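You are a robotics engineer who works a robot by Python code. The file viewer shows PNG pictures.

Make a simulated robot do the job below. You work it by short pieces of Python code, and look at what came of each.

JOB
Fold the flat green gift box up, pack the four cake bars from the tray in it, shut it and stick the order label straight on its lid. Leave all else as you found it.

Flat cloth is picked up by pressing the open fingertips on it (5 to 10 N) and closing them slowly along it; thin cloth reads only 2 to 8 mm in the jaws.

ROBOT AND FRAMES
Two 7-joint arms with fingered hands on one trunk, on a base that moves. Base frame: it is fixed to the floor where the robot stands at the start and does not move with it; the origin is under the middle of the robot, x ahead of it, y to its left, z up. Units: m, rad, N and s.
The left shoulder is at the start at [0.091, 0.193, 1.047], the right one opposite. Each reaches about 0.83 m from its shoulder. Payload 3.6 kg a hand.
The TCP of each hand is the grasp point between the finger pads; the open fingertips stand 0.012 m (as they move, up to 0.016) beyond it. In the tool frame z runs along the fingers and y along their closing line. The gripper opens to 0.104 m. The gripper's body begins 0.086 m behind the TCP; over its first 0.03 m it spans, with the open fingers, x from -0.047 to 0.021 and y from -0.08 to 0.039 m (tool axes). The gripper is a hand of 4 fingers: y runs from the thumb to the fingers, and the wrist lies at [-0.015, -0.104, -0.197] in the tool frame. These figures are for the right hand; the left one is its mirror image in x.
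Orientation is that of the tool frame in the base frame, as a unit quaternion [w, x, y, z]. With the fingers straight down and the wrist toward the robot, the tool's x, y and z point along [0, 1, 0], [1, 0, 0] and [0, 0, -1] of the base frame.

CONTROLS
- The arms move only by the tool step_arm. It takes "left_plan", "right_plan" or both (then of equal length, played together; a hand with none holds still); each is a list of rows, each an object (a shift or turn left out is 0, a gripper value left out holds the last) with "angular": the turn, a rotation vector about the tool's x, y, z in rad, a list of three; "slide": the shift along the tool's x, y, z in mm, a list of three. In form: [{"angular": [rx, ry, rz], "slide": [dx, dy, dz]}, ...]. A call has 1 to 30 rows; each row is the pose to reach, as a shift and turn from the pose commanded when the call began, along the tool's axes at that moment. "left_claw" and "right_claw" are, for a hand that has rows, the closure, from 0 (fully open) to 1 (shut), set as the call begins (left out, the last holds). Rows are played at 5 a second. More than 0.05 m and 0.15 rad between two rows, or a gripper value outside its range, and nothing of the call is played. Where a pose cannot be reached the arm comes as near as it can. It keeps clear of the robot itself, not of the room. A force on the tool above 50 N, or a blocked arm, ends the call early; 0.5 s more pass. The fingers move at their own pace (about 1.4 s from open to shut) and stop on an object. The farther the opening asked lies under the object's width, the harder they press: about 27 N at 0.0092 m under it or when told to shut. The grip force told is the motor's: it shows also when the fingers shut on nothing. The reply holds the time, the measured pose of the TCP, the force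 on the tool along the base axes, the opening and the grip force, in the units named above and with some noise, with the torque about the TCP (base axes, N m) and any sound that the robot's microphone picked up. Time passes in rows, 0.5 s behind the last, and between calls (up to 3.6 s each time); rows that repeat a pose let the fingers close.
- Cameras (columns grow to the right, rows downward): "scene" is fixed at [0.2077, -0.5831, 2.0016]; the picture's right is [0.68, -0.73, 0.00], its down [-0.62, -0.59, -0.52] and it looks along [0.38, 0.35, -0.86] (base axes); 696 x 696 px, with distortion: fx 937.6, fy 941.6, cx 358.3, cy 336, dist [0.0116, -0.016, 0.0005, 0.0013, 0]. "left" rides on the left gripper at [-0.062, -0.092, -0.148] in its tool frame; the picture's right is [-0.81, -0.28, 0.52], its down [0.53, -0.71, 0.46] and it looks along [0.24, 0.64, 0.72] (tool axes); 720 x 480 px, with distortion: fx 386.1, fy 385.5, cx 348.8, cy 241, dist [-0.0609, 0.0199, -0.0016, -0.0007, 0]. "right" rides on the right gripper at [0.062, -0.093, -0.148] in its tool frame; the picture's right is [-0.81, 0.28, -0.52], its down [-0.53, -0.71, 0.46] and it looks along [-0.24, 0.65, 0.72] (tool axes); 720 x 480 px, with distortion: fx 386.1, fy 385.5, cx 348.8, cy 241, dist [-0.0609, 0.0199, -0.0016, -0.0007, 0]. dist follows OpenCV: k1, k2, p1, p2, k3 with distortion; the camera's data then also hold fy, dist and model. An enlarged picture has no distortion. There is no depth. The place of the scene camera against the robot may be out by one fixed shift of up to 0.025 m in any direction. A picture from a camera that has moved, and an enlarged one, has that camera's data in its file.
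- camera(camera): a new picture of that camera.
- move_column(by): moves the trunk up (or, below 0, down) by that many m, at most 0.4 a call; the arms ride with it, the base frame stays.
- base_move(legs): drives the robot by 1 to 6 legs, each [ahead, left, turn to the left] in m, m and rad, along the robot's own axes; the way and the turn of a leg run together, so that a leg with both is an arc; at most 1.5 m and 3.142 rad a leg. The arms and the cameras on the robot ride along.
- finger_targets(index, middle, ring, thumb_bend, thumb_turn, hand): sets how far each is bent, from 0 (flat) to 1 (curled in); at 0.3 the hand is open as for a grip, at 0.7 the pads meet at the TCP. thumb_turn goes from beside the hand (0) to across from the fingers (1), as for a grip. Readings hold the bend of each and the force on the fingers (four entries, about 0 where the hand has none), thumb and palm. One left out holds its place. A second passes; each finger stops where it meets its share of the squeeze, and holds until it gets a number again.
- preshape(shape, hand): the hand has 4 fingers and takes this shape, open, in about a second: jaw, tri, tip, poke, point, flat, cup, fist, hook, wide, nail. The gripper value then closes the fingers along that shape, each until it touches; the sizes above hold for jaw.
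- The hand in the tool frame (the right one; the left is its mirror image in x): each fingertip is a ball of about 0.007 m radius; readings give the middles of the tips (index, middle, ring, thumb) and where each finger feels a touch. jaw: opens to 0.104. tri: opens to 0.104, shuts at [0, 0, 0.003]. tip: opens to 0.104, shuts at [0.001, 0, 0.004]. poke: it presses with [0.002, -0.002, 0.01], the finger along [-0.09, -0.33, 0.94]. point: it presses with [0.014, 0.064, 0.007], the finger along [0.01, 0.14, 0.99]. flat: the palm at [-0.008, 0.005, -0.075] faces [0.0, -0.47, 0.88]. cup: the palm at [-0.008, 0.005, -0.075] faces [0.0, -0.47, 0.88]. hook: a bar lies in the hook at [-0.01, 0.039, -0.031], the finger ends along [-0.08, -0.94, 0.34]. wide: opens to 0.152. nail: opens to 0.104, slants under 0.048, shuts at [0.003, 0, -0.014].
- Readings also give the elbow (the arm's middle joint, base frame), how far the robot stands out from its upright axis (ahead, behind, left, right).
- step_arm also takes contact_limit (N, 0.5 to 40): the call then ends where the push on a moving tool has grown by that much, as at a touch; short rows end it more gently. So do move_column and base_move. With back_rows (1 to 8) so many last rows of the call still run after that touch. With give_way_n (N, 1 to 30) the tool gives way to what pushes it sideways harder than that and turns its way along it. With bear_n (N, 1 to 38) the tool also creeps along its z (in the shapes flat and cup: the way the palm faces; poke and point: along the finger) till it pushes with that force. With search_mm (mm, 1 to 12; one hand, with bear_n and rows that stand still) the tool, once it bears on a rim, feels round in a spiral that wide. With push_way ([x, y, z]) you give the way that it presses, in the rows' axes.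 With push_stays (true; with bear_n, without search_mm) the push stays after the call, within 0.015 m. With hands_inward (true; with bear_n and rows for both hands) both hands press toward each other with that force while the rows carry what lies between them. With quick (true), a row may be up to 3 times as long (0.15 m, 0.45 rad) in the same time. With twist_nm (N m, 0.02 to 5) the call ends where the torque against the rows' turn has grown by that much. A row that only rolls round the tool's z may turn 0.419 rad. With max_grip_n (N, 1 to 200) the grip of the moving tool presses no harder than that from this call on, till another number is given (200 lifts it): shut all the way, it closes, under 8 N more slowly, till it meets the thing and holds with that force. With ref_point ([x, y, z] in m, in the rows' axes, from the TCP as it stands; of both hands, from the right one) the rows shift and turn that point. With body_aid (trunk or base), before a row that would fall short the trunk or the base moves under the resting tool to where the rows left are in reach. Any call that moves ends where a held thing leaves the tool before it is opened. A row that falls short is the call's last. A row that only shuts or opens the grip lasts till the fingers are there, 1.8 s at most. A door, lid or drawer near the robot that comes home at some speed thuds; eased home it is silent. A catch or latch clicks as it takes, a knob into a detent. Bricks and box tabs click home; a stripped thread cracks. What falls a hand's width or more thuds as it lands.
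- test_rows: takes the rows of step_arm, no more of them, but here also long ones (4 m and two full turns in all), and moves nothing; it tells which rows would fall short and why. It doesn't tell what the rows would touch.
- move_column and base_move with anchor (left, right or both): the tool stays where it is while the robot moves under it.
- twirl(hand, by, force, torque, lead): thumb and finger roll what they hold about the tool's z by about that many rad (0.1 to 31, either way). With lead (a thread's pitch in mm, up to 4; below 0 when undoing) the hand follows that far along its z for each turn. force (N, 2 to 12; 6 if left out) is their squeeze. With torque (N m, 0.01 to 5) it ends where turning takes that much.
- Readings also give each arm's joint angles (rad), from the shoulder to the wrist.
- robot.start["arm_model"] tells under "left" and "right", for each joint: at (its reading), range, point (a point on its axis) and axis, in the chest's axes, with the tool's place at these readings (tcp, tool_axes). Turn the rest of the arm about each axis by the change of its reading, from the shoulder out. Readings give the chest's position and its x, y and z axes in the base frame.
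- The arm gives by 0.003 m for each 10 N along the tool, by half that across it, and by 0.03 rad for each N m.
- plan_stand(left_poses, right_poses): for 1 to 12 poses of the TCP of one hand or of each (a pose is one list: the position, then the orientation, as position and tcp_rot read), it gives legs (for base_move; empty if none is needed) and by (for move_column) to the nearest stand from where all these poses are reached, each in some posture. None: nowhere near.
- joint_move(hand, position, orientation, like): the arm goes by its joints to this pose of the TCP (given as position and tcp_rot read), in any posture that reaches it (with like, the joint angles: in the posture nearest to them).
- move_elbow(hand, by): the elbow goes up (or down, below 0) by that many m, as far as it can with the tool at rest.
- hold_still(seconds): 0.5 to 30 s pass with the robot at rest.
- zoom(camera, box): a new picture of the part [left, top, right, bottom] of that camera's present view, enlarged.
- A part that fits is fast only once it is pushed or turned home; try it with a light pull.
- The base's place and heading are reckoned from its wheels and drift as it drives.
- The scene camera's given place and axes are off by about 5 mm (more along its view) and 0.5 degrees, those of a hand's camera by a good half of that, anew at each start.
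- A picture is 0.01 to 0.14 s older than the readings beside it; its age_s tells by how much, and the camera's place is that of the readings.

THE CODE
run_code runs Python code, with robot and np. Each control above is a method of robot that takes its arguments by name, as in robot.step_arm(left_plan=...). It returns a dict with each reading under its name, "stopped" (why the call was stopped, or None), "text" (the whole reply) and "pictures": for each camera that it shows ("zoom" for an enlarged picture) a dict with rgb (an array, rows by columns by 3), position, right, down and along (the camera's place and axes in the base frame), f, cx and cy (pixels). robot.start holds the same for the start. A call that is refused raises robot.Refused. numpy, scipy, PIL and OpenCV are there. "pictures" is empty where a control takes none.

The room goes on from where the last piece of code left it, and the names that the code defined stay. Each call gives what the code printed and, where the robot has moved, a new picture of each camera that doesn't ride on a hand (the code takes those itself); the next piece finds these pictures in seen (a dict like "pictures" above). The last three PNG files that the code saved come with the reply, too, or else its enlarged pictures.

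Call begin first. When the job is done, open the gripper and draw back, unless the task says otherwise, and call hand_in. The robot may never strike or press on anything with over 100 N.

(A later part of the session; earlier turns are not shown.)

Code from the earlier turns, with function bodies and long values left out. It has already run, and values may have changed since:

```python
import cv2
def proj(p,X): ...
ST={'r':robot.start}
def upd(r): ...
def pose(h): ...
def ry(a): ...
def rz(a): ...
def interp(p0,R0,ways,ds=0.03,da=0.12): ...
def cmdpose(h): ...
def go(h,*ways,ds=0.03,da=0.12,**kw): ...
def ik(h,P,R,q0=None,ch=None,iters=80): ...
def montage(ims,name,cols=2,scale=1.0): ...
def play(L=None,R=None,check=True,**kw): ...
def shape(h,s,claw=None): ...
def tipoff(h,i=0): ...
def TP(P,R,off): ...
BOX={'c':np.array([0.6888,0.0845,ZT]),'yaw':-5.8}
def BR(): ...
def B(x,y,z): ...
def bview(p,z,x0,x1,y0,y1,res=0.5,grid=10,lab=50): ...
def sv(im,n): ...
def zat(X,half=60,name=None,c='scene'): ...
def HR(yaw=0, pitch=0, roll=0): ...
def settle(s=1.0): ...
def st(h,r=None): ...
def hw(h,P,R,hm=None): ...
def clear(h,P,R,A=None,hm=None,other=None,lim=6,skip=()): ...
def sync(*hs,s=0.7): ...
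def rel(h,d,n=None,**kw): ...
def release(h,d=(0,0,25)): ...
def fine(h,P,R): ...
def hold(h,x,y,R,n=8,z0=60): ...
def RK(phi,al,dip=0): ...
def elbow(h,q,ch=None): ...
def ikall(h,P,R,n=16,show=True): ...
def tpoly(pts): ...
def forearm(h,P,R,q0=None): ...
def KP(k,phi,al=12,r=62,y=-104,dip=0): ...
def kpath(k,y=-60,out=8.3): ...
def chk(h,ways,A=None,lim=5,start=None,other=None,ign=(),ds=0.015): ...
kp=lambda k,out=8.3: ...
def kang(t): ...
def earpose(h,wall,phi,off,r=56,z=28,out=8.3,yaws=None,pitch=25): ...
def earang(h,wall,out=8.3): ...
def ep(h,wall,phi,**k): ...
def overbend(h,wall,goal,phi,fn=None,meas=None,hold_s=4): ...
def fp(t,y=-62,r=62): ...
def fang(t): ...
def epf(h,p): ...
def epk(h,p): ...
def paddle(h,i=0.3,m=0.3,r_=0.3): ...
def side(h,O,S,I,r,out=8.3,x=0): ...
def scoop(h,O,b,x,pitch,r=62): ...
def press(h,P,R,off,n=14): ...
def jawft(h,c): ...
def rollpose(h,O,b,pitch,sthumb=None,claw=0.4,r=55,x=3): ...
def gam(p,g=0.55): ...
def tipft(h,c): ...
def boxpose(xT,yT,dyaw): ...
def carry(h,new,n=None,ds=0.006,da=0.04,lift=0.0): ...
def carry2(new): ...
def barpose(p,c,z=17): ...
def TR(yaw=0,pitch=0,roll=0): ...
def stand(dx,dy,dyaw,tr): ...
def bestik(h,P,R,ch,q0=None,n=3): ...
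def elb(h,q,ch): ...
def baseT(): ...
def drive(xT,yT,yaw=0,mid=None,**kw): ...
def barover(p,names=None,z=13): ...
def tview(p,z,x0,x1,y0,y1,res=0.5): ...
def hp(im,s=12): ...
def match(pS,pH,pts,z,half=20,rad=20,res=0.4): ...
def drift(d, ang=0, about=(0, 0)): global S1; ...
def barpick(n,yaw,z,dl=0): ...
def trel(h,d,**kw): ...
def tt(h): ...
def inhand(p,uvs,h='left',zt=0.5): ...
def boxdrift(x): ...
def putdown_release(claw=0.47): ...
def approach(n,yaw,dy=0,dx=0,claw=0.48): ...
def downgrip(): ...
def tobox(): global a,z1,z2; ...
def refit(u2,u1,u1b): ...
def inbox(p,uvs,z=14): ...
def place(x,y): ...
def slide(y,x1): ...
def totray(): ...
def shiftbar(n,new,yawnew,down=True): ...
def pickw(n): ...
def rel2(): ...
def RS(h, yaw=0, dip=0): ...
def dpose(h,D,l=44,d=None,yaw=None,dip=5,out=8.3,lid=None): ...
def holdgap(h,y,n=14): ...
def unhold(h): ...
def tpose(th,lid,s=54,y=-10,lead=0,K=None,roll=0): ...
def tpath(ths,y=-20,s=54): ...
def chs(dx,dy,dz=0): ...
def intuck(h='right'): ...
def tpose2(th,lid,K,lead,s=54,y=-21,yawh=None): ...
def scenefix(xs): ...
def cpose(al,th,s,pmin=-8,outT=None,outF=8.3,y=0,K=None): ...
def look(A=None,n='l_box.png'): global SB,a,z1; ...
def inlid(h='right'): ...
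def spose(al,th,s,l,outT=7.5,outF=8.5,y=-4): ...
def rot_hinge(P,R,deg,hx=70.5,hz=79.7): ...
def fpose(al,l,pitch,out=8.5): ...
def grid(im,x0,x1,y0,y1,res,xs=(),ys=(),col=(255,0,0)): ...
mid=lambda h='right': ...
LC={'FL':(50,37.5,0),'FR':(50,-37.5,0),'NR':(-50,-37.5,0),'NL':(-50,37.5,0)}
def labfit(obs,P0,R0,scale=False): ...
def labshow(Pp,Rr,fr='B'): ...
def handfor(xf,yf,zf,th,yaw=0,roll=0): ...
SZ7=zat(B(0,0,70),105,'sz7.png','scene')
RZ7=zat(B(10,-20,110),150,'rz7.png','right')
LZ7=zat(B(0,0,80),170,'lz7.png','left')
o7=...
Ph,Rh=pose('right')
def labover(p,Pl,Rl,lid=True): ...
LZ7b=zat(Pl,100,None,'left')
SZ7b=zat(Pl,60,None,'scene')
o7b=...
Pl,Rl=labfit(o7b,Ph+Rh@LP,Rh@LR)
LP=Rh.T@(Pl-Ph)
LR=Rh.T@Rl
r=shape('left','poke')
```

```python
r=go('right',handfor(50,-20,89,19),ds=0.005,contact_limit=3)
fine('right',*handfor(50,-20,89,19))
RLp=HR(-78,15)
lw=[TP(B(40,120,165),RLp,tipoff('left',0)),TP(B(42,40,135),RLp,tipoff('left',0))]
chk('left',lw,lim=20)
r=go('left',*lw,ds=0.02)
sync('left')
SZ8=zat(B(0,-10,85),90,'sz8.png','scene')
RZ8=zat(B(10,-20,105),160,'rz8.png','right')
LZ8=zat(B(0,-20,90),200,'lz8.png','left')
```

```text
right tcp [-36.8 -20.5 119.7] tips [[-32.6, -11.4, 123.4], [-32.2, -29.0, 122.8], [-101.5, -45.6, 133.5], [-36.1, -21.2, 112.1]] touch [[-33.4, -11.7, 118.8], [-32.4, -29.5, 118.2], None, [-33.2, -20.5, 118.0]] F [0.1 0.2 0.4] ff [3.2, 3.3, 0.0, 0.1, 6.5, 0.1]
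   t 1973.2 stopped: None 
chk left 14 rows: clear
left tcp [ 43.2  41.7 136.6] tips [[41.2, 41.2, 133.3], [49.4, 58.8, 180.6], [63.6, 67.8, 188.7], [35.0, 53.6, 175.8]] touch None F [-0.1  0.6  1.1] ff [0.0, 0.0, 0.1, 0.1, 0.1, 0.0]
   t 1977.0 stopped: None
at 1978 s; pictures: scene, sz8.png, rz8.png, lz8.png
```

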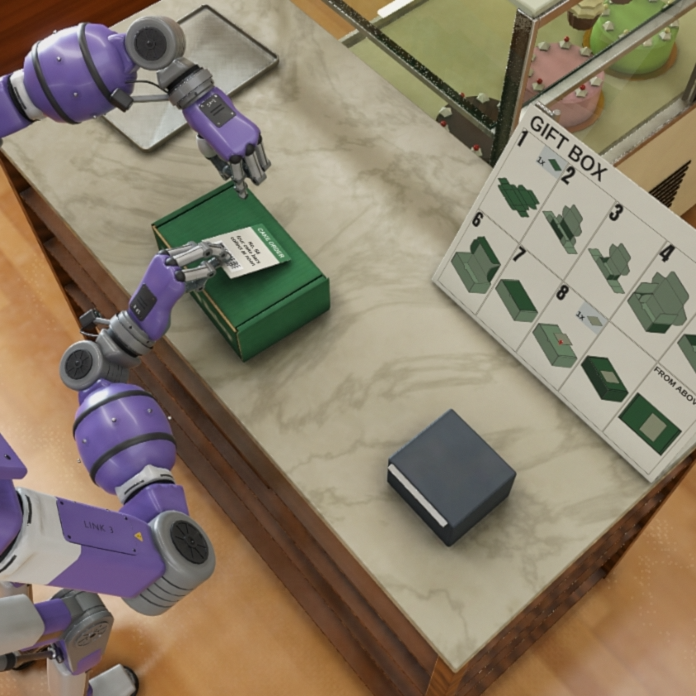

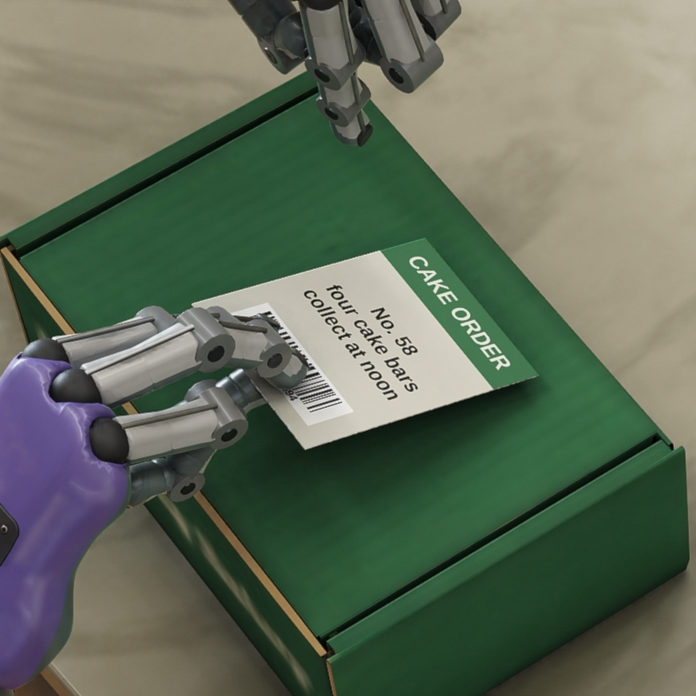

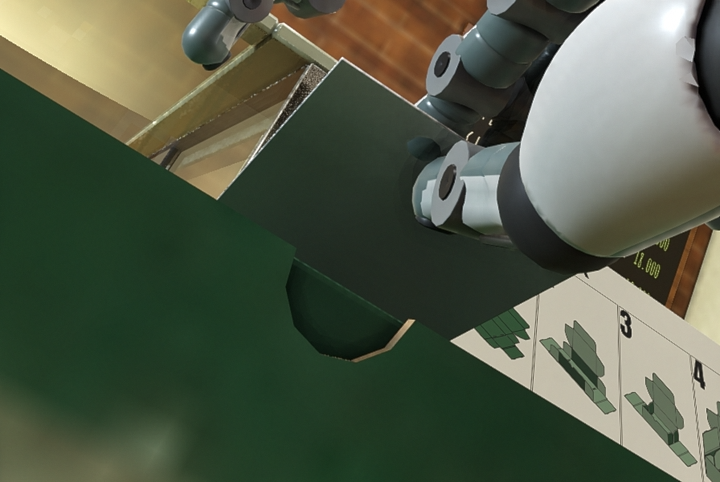

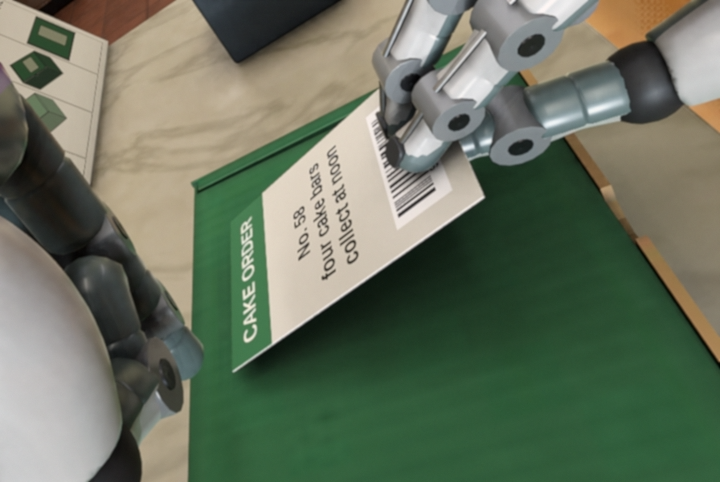

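```python
o8=[(SZ8,(425,237),'FL'),(SZ8,(539,376),'FR'),(SZ8,(305,449),'NR'),(SZ8,(192,304),'NL'),(RZ8,(342,58),'NL'),(LZ8,(233,372),'FL'),(LZ8,(485,198),'NL'),(LZ8,(231,224),'FR')]
Ph,Rh=pose('right');labshow(Ph+Rh@LP,Rh@LR)
Pl,Rl=labfit(o8,Ph+Rh@LP,Rh@LR);labshow(Pl,Rl)
Pl2,Rl2=labfit(o8[:4],Ph+Rh@LP,Rh@LR);labshow(Pl2,Rl2)
ims=[grid(bview(p,84,-20,100,-125,125,0.35),-20,100,-125,125,0.35,(),()) for p in (SZ8,LZ8)]
montage(ims,'bv.png',cols=1)
```

```text
centre [  2.1 -20.7 104.3] yaw,pitch,roll [-0.3 18.7  0.1] {'FL': [49.7, 16.6, 88.3], 'FR': [49.2, -58.4, 88.1], 'NR': [-45.5, -58.0, 120.3], 'NL': [-45.0, 17.0, 120.4]}
res [ 0.3  0.4 -0.4 -0.2 -0.5 -0.3  0.  -0.4  0.6  1.  -0.7  0.6  0.3 -0.5  0.2  0.1] []
centre [  2.2 -22.2 103.6] yaw,pitch,roll [-1.2 19.6  0.7] {'FL': [50.2, 14.3, 87.2], 'FR': [48.4, -60.7, 86.4], 'NR': [-45.8, -58.7, 119.9], 'NL': [-44.0, 16.3, 120.7]}
res [ 0.1  0.2 -0.1 -0.2  0.1  0.2 -0.1 -0.2] []
centre [  0.9 -25.1 107.5] yaw,pitch,roll [-0.7 19.7  1.1] {'FL': [48.7, 11.9, 91.3], 'FR': [47.3, -63.1, 89.9], 'NR': [-46.8, -62.0, 123.7], 'NL': [-45.4, 13.0, 125.0]}
at 1978 s; pictures: bv.png
```

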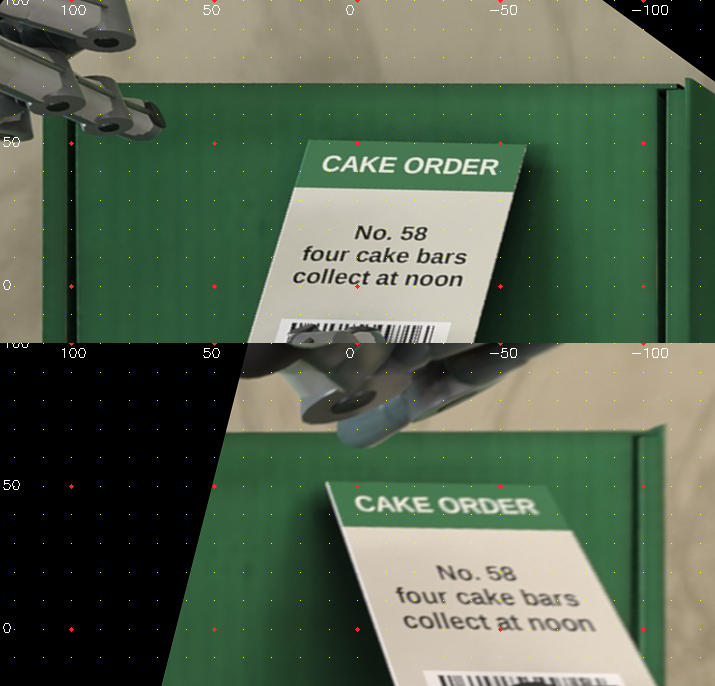

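```python
LP=Rh.T@(Pl-Ph);LR=Rh.T@Rl
fine('right',*handfor(50,-20,84,19))
settle(0.5)
Ph,Rh=pose('right');labshow(Ph+Rh@LP,Rh@LR);st('right')
SZ9=zat(B(10,-20,85),75,'sz9.png','scene')
LZ9=zat(B(10,-20,90),170,'lz9.png','left')
ims=[bview(p,82,10,90,-115,60,0.25) for p in (SZ9,LZ9)]
montage(ims,'bv.png',cols=1)
```

```text
centre [  3.  -19.6 101.6] yaw,pitch,roll [ 0.  18.8  0. ] {'FL': [50.3, 17.9, 85.6], 'FR': [50.3, -57.1, 85.5], 'NR': [-44.4, -57.2, 117.7], 'NL': [-44.4, 17.8, 117.7]}
right tcp [-36.5 -18.6 115.5] tips [[-32.5, -9.4, 119.2], [-31.8, -27.0, 118.8], [-101.1, -44.6, 127.9], [-36.0, -20.0, 108.3]] touch [[-33.8, -9.9, 113.7], [-33.9, -27.3, 114.3], None, [-33.7, -20.3, 113.8]] F [-0.2 -0.3  0.1] ff [2.8, 3.3, 0.1, 0.1, 6.1, 0.0]
at 1980 s; pictures: scene, sz9.png, lz9.png, bv.png
```

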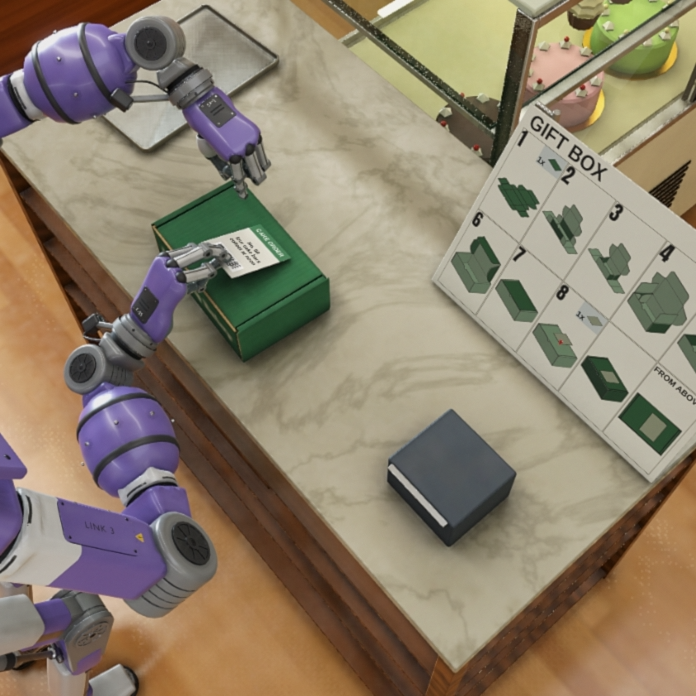

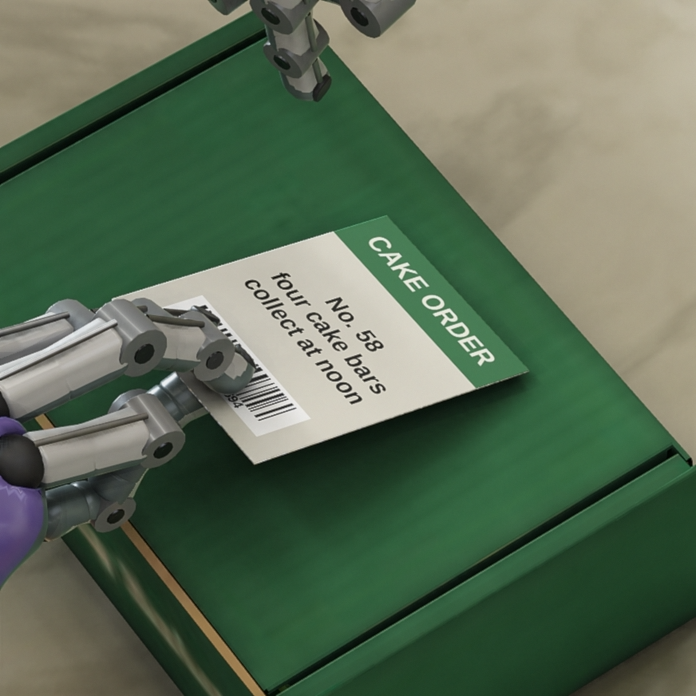

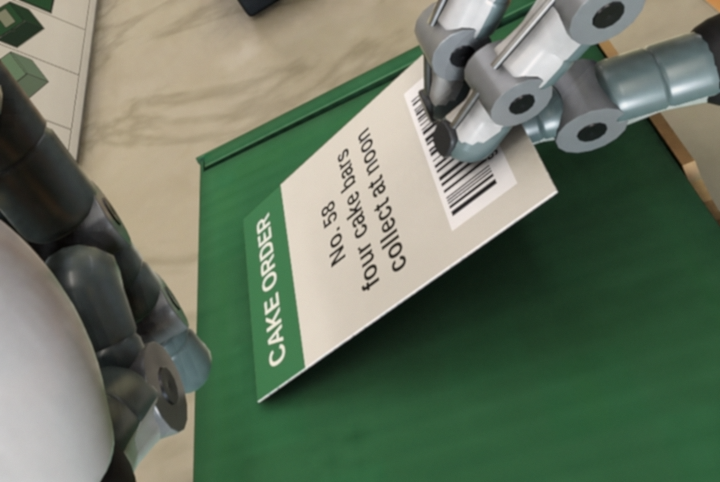

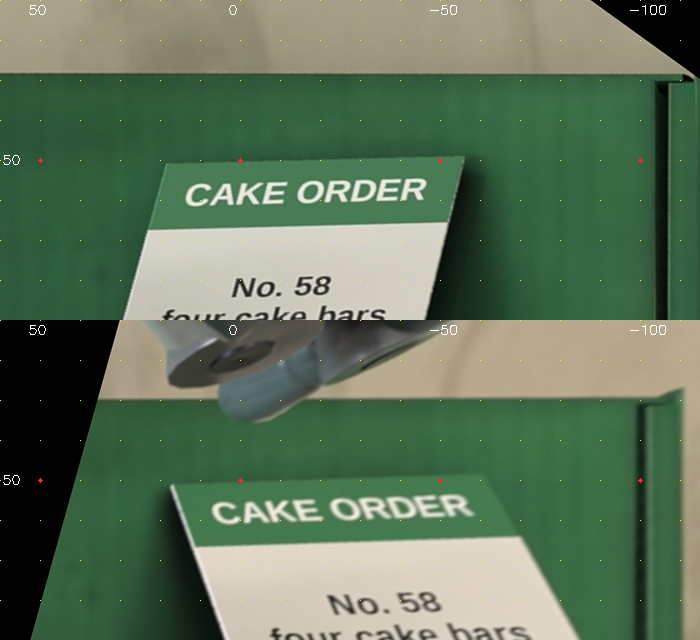

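```python
def edge_line(im,cols,r0,r1,key):
    g=cv2.GaussianBlur(key(im.astype('float32')),(0,0),1.2);out=[]
    for c in cols:
        s=np.abs(np.diff(g[r0:r1,c]));k=int(s.argmax())
        a,b=max(k-3,0),min(k+4,len(s));out.append(r0+0.5+(s[a:b]*np.arange(a,b)).sum()/s[a:b].sum())
    out=np.array(out);cols=np.array(cols);m=np.ones(len(out),bool)
    for _ in range(3):
        c=np.polyfit(cols[m],out[m],1);e=out-np.polyval(c,cols);m=np.abs(e)<max(2*e[m].std(),0.5)
    return c,e[m].std()
def rawb(p,z,x0,x1,y0,y1,res):
    xs=np.arange(x1,x0,-res);ys=np.arange(y1,y0,-res);X,Y=np.meshgrid(xs,ys,indexing='ij')
    W=BOX['c']+np.c_[X.ravel(),Y.ravel(),np.full(X.size,z)]@BR().T/1000
    uv=proj(p,W).reshape(X.shape+(2,)).astype('float32')
    return cv2.remap(np.asarray(p['rgb']).astype('uint8'),uv[...,0],uv[...,1],cv2.INTER_CUBIC)
def meas(p,ylab=(10,-45),ylid=(30,-90),z=82,xl=(25,39)):
    res=0.25;im=rawb(p,z,0,90,-115,60,res);red=lambda a:a[...,0]
    col=lambda y:int((60-y)/res);row=lambda x:int((90-x)/res)
    c1,s1=edge_line(im,range(col(ylid[0]),col(ylid[1])),row(82),row(62),red)
    c2,s2=edge_line(im,range(col(ylab[0]),col(ylab[1])),row(xl[1]-2),row(xl[0]),red)
    a1=-np.degrees(np.arctan(c1[0]));a2=-np.degrees(np.arctan(c2[0]))
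    print('lid edge %.2f deg x=%.1f (%.2f) | header edge %.2f deg x=%.1f (%.2f) | rel %.2f'%(a1,90-res*np.polyval(c1,col(-20)),s1,a2,90-res*np.polyval(c2,col(-20)),s2,a2-a1))
    return a2-a1
meas(SZ9);meas(LZ9,(5,-60),(-25,-90))
for i in range(2):
    settle(1.0)
    meas(zat(B(10,-20,85),75,None,'scene'));Ph,Rh=pose('right');labshow(Ph+Rh@LP,Rh@LR)
```

```text
lid edge -0.09 deg x=71.7 (0.07) | header edge 1.48 deg x=33.7 (0.04) | rel 1.58
lid edge 0.21 deg x=70.5 (0.13) | header edge 1.84 deg x=34.4 (0.09) | rel 1.62
lid edge -0.09 deg x=71.7 (0.07) | header edge 1.48 deg x=33.7 (0.04) | rel 1.57
centre [  3.  -19.6 101.7] yaw,pitch,roll [ 0.1 18.7  0.1] {'FL': [50.3, 18.0, 85.7], 'FR': [50.4, -57.0, 85.6], 'NR': [-44.3, -57.2, 117.6], 'NL': [-44.4, 17.8, 117.8]}
lid edge -0.09 deg x=71.7 (0.07) | header edge 1.57 deg x=33.7 (0.03) | rel 1.66
centre [  3.  -19.7 101.7] yaw,pitch,roll [ 0.1 18.7  0.1] {'FL': [50.3, 17.9, 85.7], 'FR': [50.4, -57.1, 85.6], 'NR': [-44.3, -57.3, 117.6], 'NL': [-44.4, 17.7, 117.8]}
at 1982 s; pictures: scene, 2023_zoom.png, 2025_zoom.png
```

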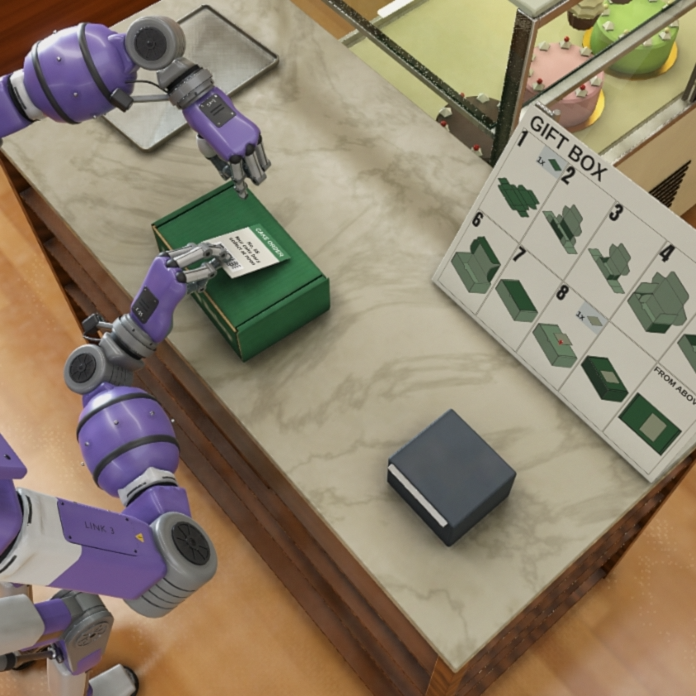

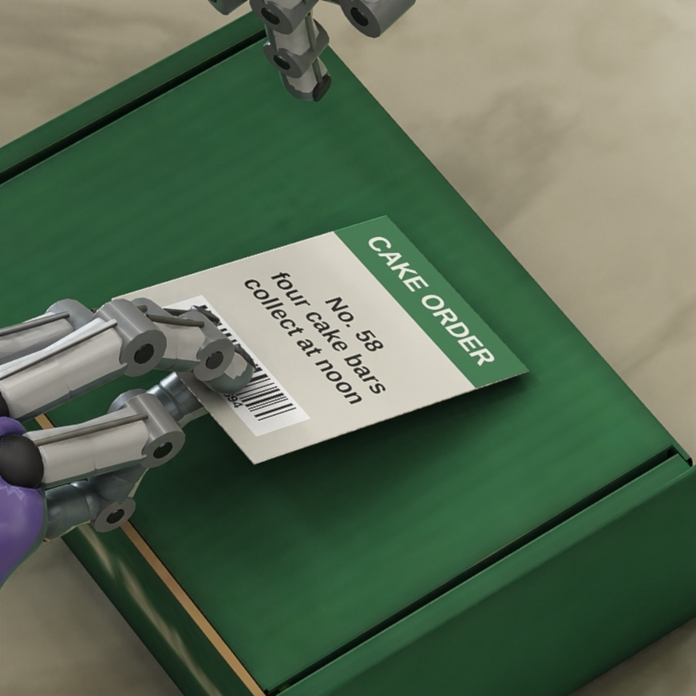

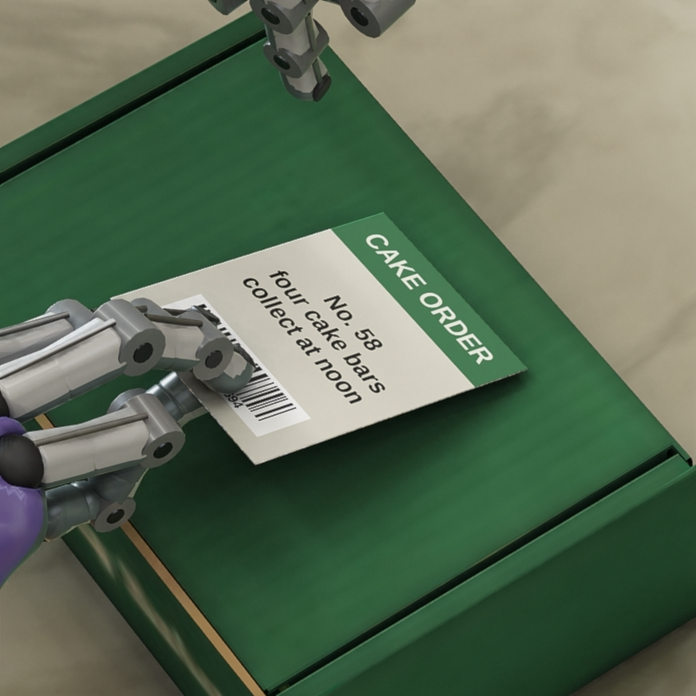

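```python
def labadj(dyaw=0,d=(0,0,0),dpitch=0,n=4,**kw):
    P,R=cmdpose('right');F=P+R@(LP+LR@np.array([0.05,0,0]))
    D=BR()@rz(dyaw)@ry(dpitch)@BR().T
    P2=F+D@(P-F)+BR()@np.array(d)/1000
    ps=interp(P,R,[(P2,D@R)],0.003,0.02)+[(P2,D@R)]*n
    return play(R=ps,check=False,quiet=True,**kw)
labadj(-1.5,(0,-1,-2))
Ph,Rh=pose('right');labshow(Ph+Rh@LP,Rh@LR);st('right')
SZ10=zat(B(10,-20,85),75,'sz10.png','scene');meas(SZ10)
LZ10=zat(B(10,-20,90),170,'lz10.png','left');meas(LZ10,(5,-60),(-25,-90))
```

```text
centre [  3.2 -19.7  99.9] yaw,pitch,roll [-1.  18.7  0.1] {'FL': [51.3, 16.9, 83.9], 'FR': [49.9, -58.0, 83.8], 'NR': [-44.8, -56.3, 115.8], 'NL': [-43.4, 18.7, 116.0]}
right tcp [-36.3 -17.9 113.7] tips [[-32.1, -8.8, 117.4], [-31.7, -26.4, 117.0], [-101.4, -42.7, 126.0], [-35.7, -19.3, 106.5]] touch [[-34.0, -10.1, 112.9], [-32.9, -27.3, 112.4], None, [-33.7, -19.0, 112.2]] F [ 0.  -0.2  0.1] ff [2.7, 3.3, 0.0, 0.0, 6.2, 0.1]
lid edge -0.09 deg x=71.7 (0.07) | header edge 0.33 deg x=33.3 (0.03) | rel 0.42
lid edge 0.22 deg x=70.5 (0.13) | header edge 0.65 deg x=34.0 (0.09) | rel 0.44
at 1983 s; pictures: scene, sz10.png, lz10.png
```

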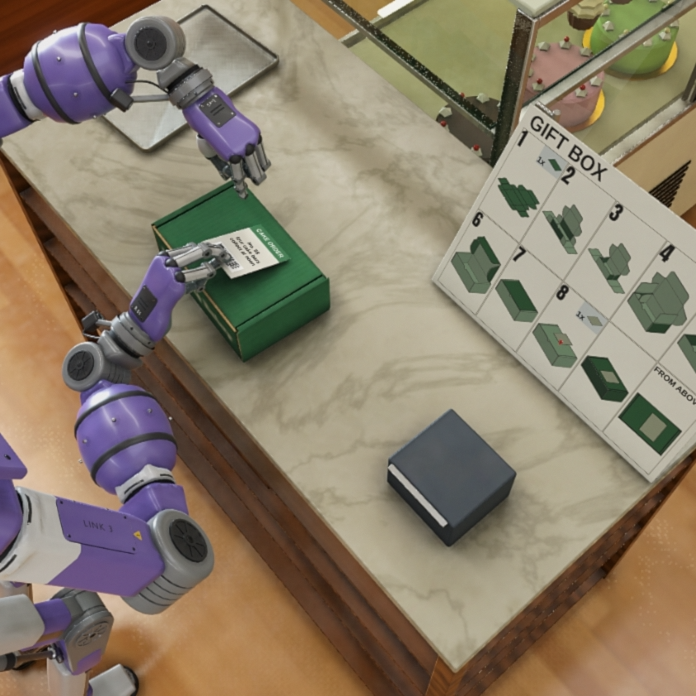

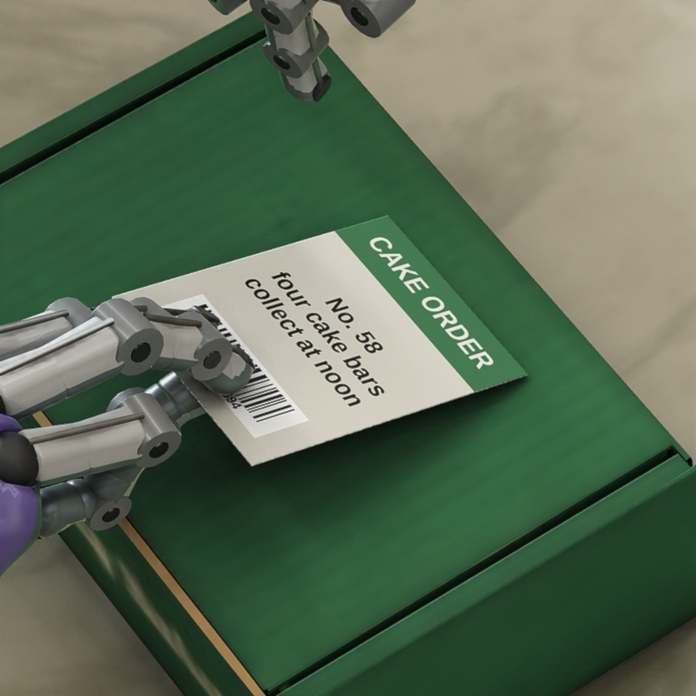

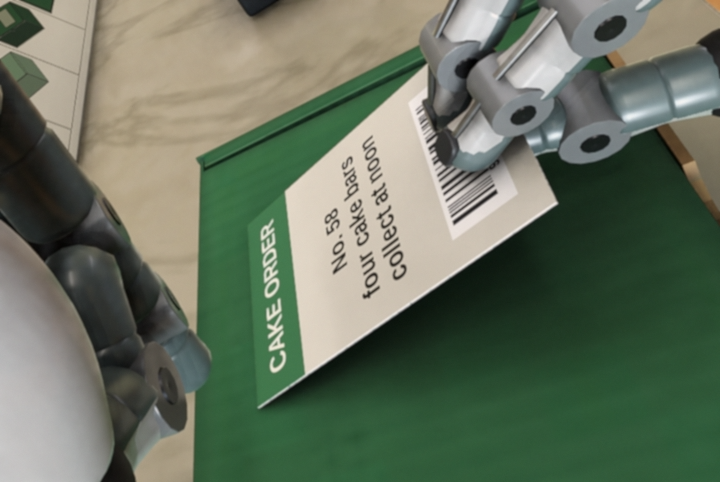

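```python
labadj(-0.35,(0,-1,-4))
Ph,Rh=pose('right');labshow(Ph+Rh@LP,Rh@LR);st('right');print(ST['r'].get('heard'))
SZ11=zat(B(10,-20,85),75,'sz11.png','scene');meas(SZ11)
lw=[TP(B(39,-19,112),RLp,tipoff('left',0))]
chk('left',lw,lim=20)
r=go('left',*lw,ds=0.012,contact_limit=3)
fine('left',*lw[0]);st('left')
LZ11=zat(B(10,-20,90),200,'lz11.png','left');meas(LZ11,(5,-60),(-25,-90))
SZ11b=zat(B(10,-20,85),75,'sz11b.png','scene')
```

```text
centre [  3.6 -19.2  95.7] yaw,pitch,roll [-1.7 18.7  0.1] {'FL': [52.1, 16.9, 79.7], 'FR': [49.8, -58.1, 79.6], 'NR': [-44.8, -55.3, 111.7], 'NL': [-42.6, 19.6, 111.8]}
right tcp [-35.8 -17.  109.5] tips [[-31.5, -7.9, 113.2], [-31.4, -25.6, 112.8], [-101.2, -41.1, 121.9], [-35.3, -18.4, 102.3]] touch [[-32.7, -8.5, 107.9], [-32.5, -26.7, 107.7], None, [-33.6, -17.3, 108.2]] F [-0.3 -0.1 -0. ] ff [3.0, 3.3, 0.1, 0.1, 6.1, 0.1]
None
lid edge -0.09 deg x=71.7 (0.07) | header edge -0.13 deg x=33.4 (0.02) | rel -0.04
chk left 5 rows: clear
left tcp [ 40.7 -19.1 116. ] tips [[38.7, -19.6, 112.7], [46.7, -2.0, 160.0], [60.8, 7.2, 168.1], [32.4, -7.3, 155.2]] touch None F [ 0.5 -0.4  0.4] ff [0.1, 0.0, 0.1, 0.0, 0.0, 0.0]
   t 1987.1 stopped: None 
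left tcp [ 40.9 -18.1 117. ] tips [[39.0, -18.5, 113.7], [47.0, -0.9, 161.0], [61.1, 8.3, 169.1], [32.7, -6.2, 156.2]] touch None F [ 0.8 -0.8  0.1] ff [0.0, 0.1, 0.1, 0.0, 0.1, 0.0]
lid edge 2.33 deg x=71.8 (25.11) | header edge -2.11 deg x=35.1 (0.11) | rel -4.44
at 1988 s; pictures: scene, sz11.png, lz11.png, sz11b.png
```

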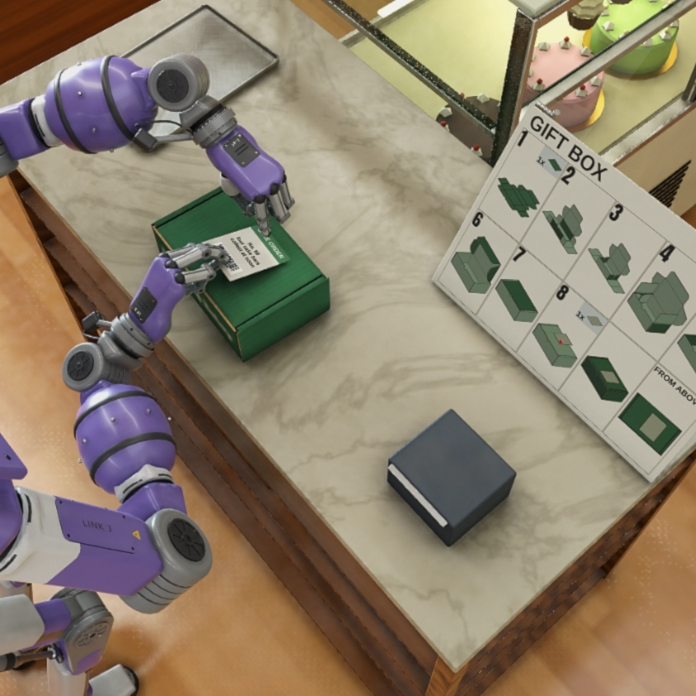

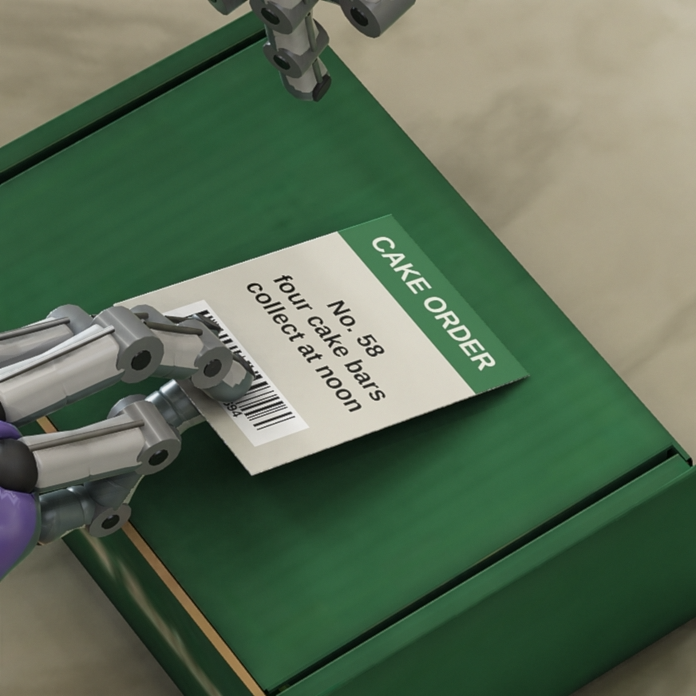

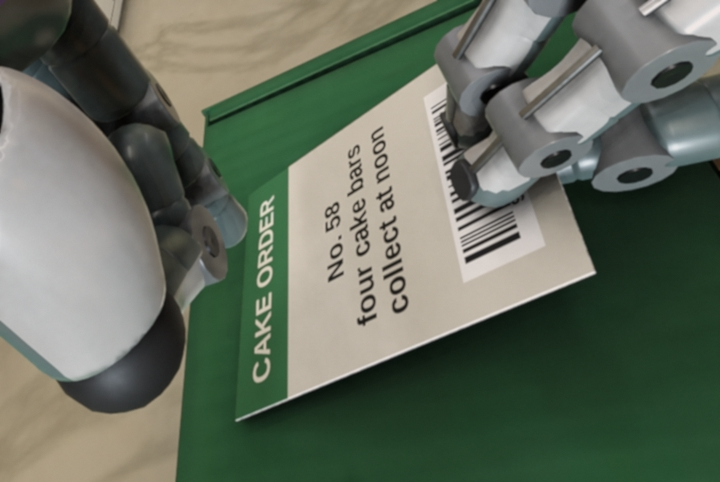

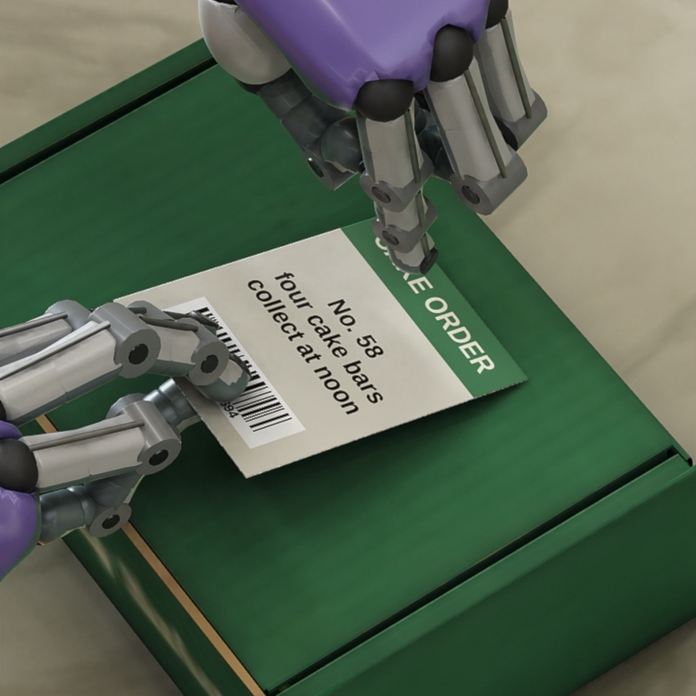

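```python
def m2(name=None):
    p=zat(B(10,-20,85),75,name,'scene');a=meas(p,(-15,-48),(-45,-95));return p,a
meas(SZ11b,(-15,-48),(-45,-95))
for i in range(4):
    settle(0.5);p,a=m2('t.png');r=ST['r']
    print(r['time'],(np.array(r['right_fingertips'])*1000).round(1).tolist(),r['right_bend'],r['right_finger forces'])
```

```text
lid edge -0.05 deg x=71.7 (0.05) | header edge -2.18 deg x=33.3 (0.02) | rel -2.12
lid edge -0.05 deg x=71.7 (0.05) | header edge -2.23 deg x=33.4 (0.02) | rel -2.17
1988.8 [[9.6, 5.7, 4.2], [-7.7, 2.3, 3.4], [-24.5, -3.6, -66.3], [-0.2, -6.8, 3.4]] [0.7, 0.71, 1.0, 0.7, 1.0] [2.4, 4.1, 0.0, 0.1, 6.6, 0.0]
lid edge -0.05 deg x=71.7 (0.05) | header edge -1.78 deg x=33.4 (0.02) | rel -1.72
1989.3 [[9.6, 5.7, 4.2], [-8.1, 3.7, 4.2], [-24.5, -3.6, -66.3], [-0.2, -6.8, 3.4]] [0.7, 0.71, 1.0, 0.7, 1.0] [2.6, 3.5, 0.1, 0.1, 6.1, 0.0]
lid edge -0.05 deg x=71.7 (0.05) | header edge -1.77 deg x=33.4 (0.02) | rel -1.72
1989.8 [[9.6, 5.7, 4.2], [-8.1, 3.7, 4.2], [-24.5, -3.6, -66.3], [-0.2, -6.8, 3.4]] [0.7, 0.71, 1.0, 0.7, 1.0] [2.5, 3.5, 0.1, 0.1, 6.1, 0.0]
lid edge -0.06 deg x=71.7 (0.05) | header edge -1.78 deg x=33.4 (0.02) | rel -1.72
1990.3 [[9.6, 5.7, 4.2], [-8.1, 3.7, 4.2], [-24.5, -3.6, -66.3], [-0.2, -6.8, 3.4]] [0.7, 0.71, 1.0, 0.7, 1.0] [2.7, 3.6, 0.1, 0.0, 6.1, 0.0]
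at 1990 s; pictures: scene, t.png
```

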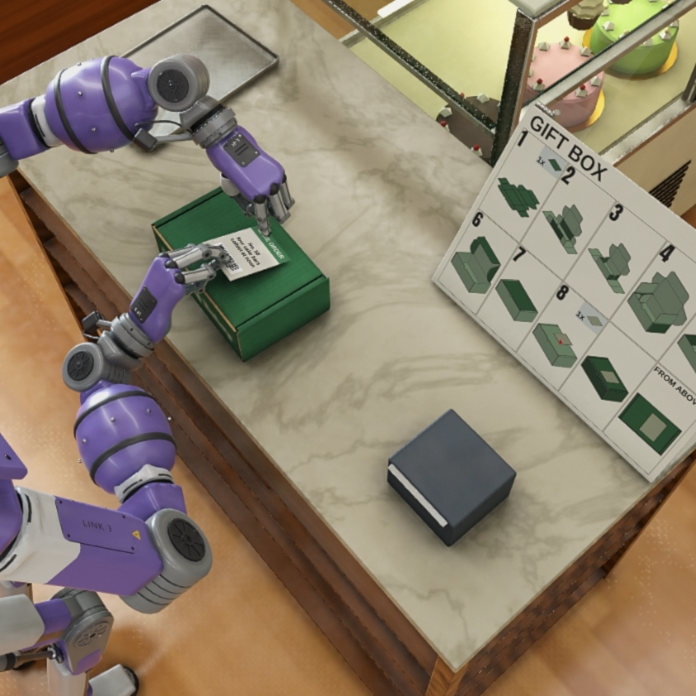

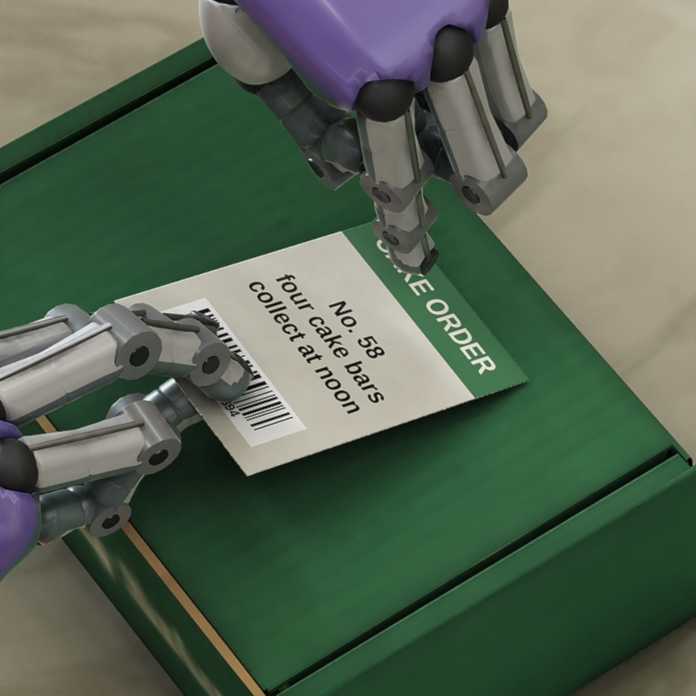

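```python
labadj(1.7,(0,0,0))
p,a=m2('t.png')
if abs(a)>0.5:
    labadj(-a);p,a=m2('t.png')
r=go('left',TP(B(39,-19,97),RLp,tipoff('left',0)),ds=0.005,contact_limit=2)
r=play(L=[cmdpose('left')]*12,check=False,bear_n=2.5,push_stays=True)
print(r['text'][:300]);st('right')
p,a=m2('t1.png')
LZ12=zat(B(10,-20,90),200,'lz12.png','left')
```

```text
lid edge -0.04 deg x=71.7 (0.05) | header edge -0.35 deg x=33.1 (0.03) | rel -0.31
left tcp [ 41.6 -18.7 102.6] tips [[39.6, -19.2, 99.3], [47.7, -1.6, 146.6], [61.8, 7.6, 154.7], [33.4, -6.8, 141.8]] touch None F [-0.4  0.2  0.5] ff [0.0, 0.0, 0.1, 0.0, 0.1, 0.1]
   t 1992.6 stopped: None 
left tcp [ 41.7 -18.2  95.6] tips [[40.5, -20.7, 93.1], [47.7, -1.0, 139.6], [61.8, 8.2, 147.7], [33.4, -6.3, 134.8]] touch [[37.5, -26.3, 86.2], None, None, None] F [0.1 0.1 1.3] ff [2.4, 0.0, 0.0, 0.0, 0.1, 0.0]
   t 1995.5 stopped: None {'left_still pressing with': 2.5}
time: 1995.5
left_position: [0.6815, 0.0468, 0.9361]
left_tcp_rot: [0.131, 0.991, 0.003, 0.0]
left_wrist_force: [0.4, 0.1, 2.9]
left_mean force: [0.13, 0.1, 1.29]
left_still pressing with: 2.5
left_ft_torque: [-0.03, 0.01, -0.01]
left_opening: 0.0
left_gripper_force: 0.1
left_shape: poke
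left_bend: 
right tcp [-35.6 -18.8 109.1] tips [[-30.5, -8.7, 113.2], [-30.4, -26.5, 112.3], [-100.3, -44.7, 121.4], [-34.7, -17.8, 101.8]] touch [[-33.5, -9.5, 106.6], [-31.1, -27.0, 106.2], None, [-33.2, -19.3, 106.6]] F [-0.1 -0.1 -0.1] ff [2.5, 3.4, 0.0, 0.1, 6.3, 0.0]
lid edge -0.05 deg x=71.7 (0.05) | header edge 1.49 deg x=32.9 (0.08) | rel 1.53
at 1996 s; pictures: scene, t.png, t1.png, lz12.png
```

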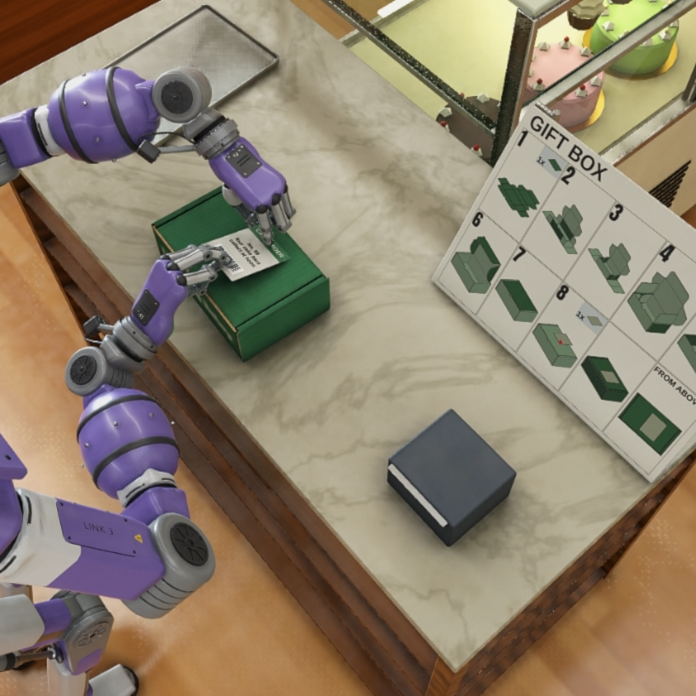

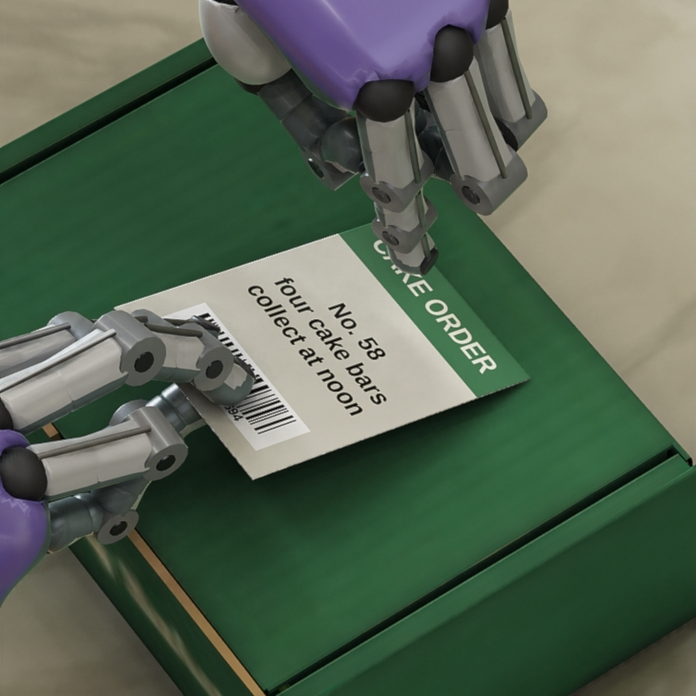

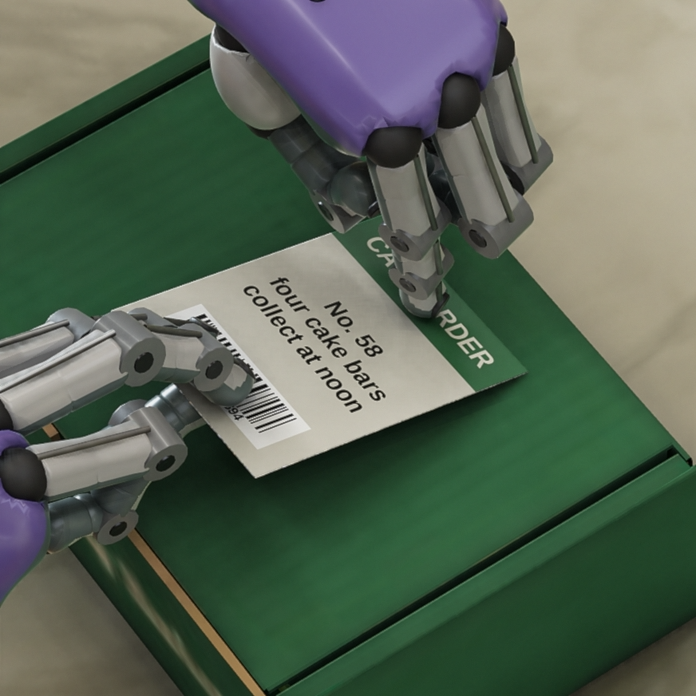

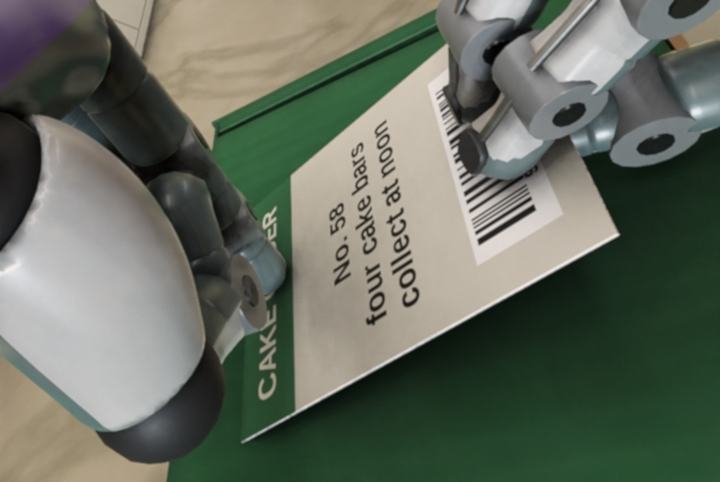

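```python
labadj(-1.5,(0,0,0))
p,a=m2('t.png');st('right');st('left')
print(ST['r'].get('left_still pressing with'))
```

```text
lid edge -0.05 deg x=71.7 (0.05) | header edge 0.88 deg x=32.7 (0.07) | rel 0.93
right tcp [-35.6 -17.7 108.2] tips [[-30.3, -7.9, 112.3], [-30.6, -25.6, 111.4], [-100.9, -42.0, 120.4], [-34.5, -18.7, 101.1]] touch [[-33.7, -8.6, 105.9], [-32.3, -26.1, 105.8], None, [-32.9, -17.2, 105.5]] F [ 0.1 -0.1 -0.3] ff [2.5, 3.3, 0.0, 0.0, 6.4, 0.0]
left tcp [ 41.8 -18.   95.1] tips [[40.6, -21.0, 92.5], [47.9, -0.7, 139.1], [61.9, 8.5, 147.2], [33.6, -6.0, 134.3]] touch [[38.8, -26.6, 86.0], None, None, None] F [0.4 0.6 2.8] ff [3.0, 0.0, 0.0, 0.0, 0.0, 0.0]
2.5
at 1997 s; pictures: scene, t.png
```

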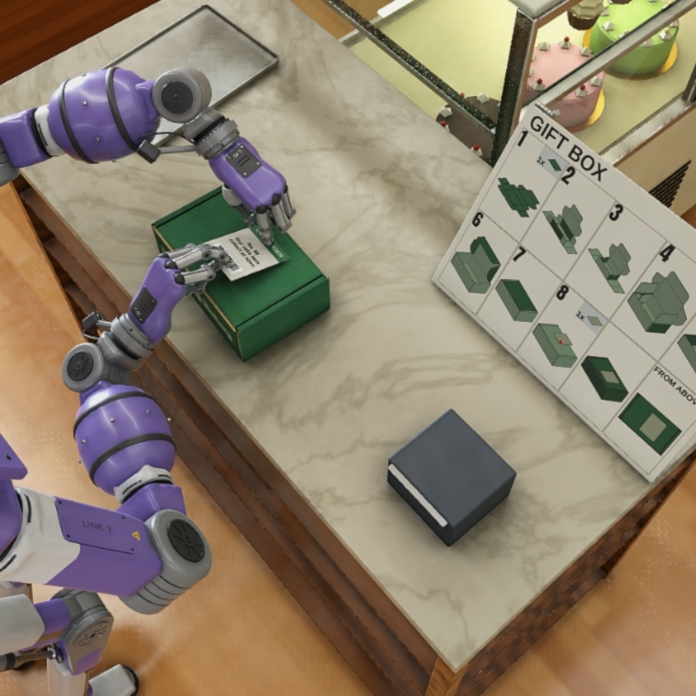

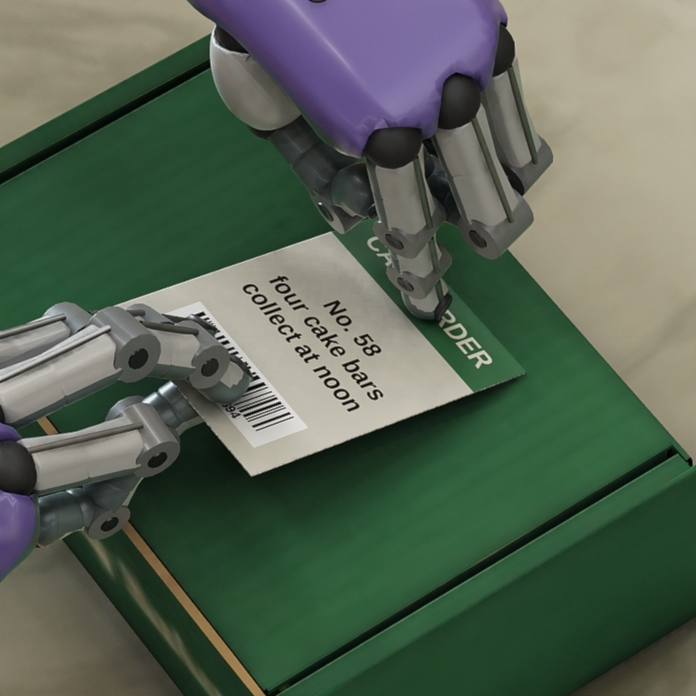

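```python
labadj(-0.9,(0,0.3,0))
p,a=m2('t.png')
if abs(a)>0.5:
    labadj(-a,(0,0,0));p,a=m2('t.png')
r=upd(robot.finger_targets(index=0.58,middle=0.58,hand='right'));print(r['stopped'],r['right_bend'],r.get('left_still pressing with'),r.get('heard'))
st('right');st('left')
p,a=m2('t1.png')
LZ13=zat(B(10,-20,90),200,'lz13.png','left')
```

```text
lid edge -0.05 deg x=71.7 (0.05) | header edge -0.74 deg x=32.2 (0.06) | rel -0.69
lid edge -0.06 deg x=71.7 (0.05) | header edge 0.35 deg x=32.0 (0.07) | rel 0.40
None [0.66, 0.67, 1.0, 0.71, 1.0] 2.5 None
right tcp [-36.4 -17.4 109.5] tips [[-29.8, -6.2, 119.5], [-30.1, -23.0, 119.6], [-101.8, -41.4, 121.7], [-34.4, -18.0, 101.9]] touch [None, None, None, [-32.6, -17.6, 107.9]] F [-0.6  0.3 -0.4] ff [0.0, 0.0, 0.0, 0.0, 0.5, 0.0]
left tcp [ 42.1 -19.2  94.7] tips [[40.7, -20.5, 91.5], [48.1, -2.0, 138.7], [62.2, 7.2, 146.8], [33.8, -7.3, 133.9]] touch [[38.3, -27.3, 84.8], None, None, None] F [ 0.5 -0.1  2.9] ff [3.1, 0.0, 0.0, 0.0, 0.0, 0.0]
lid edge -0.05 deg x=71.7 (0.05) | header edge 0.09 deg x=32.1 (0.05) | rel 0.14
at 2001 s; pictures: scene, t.png, t1.png, lz13.png
```

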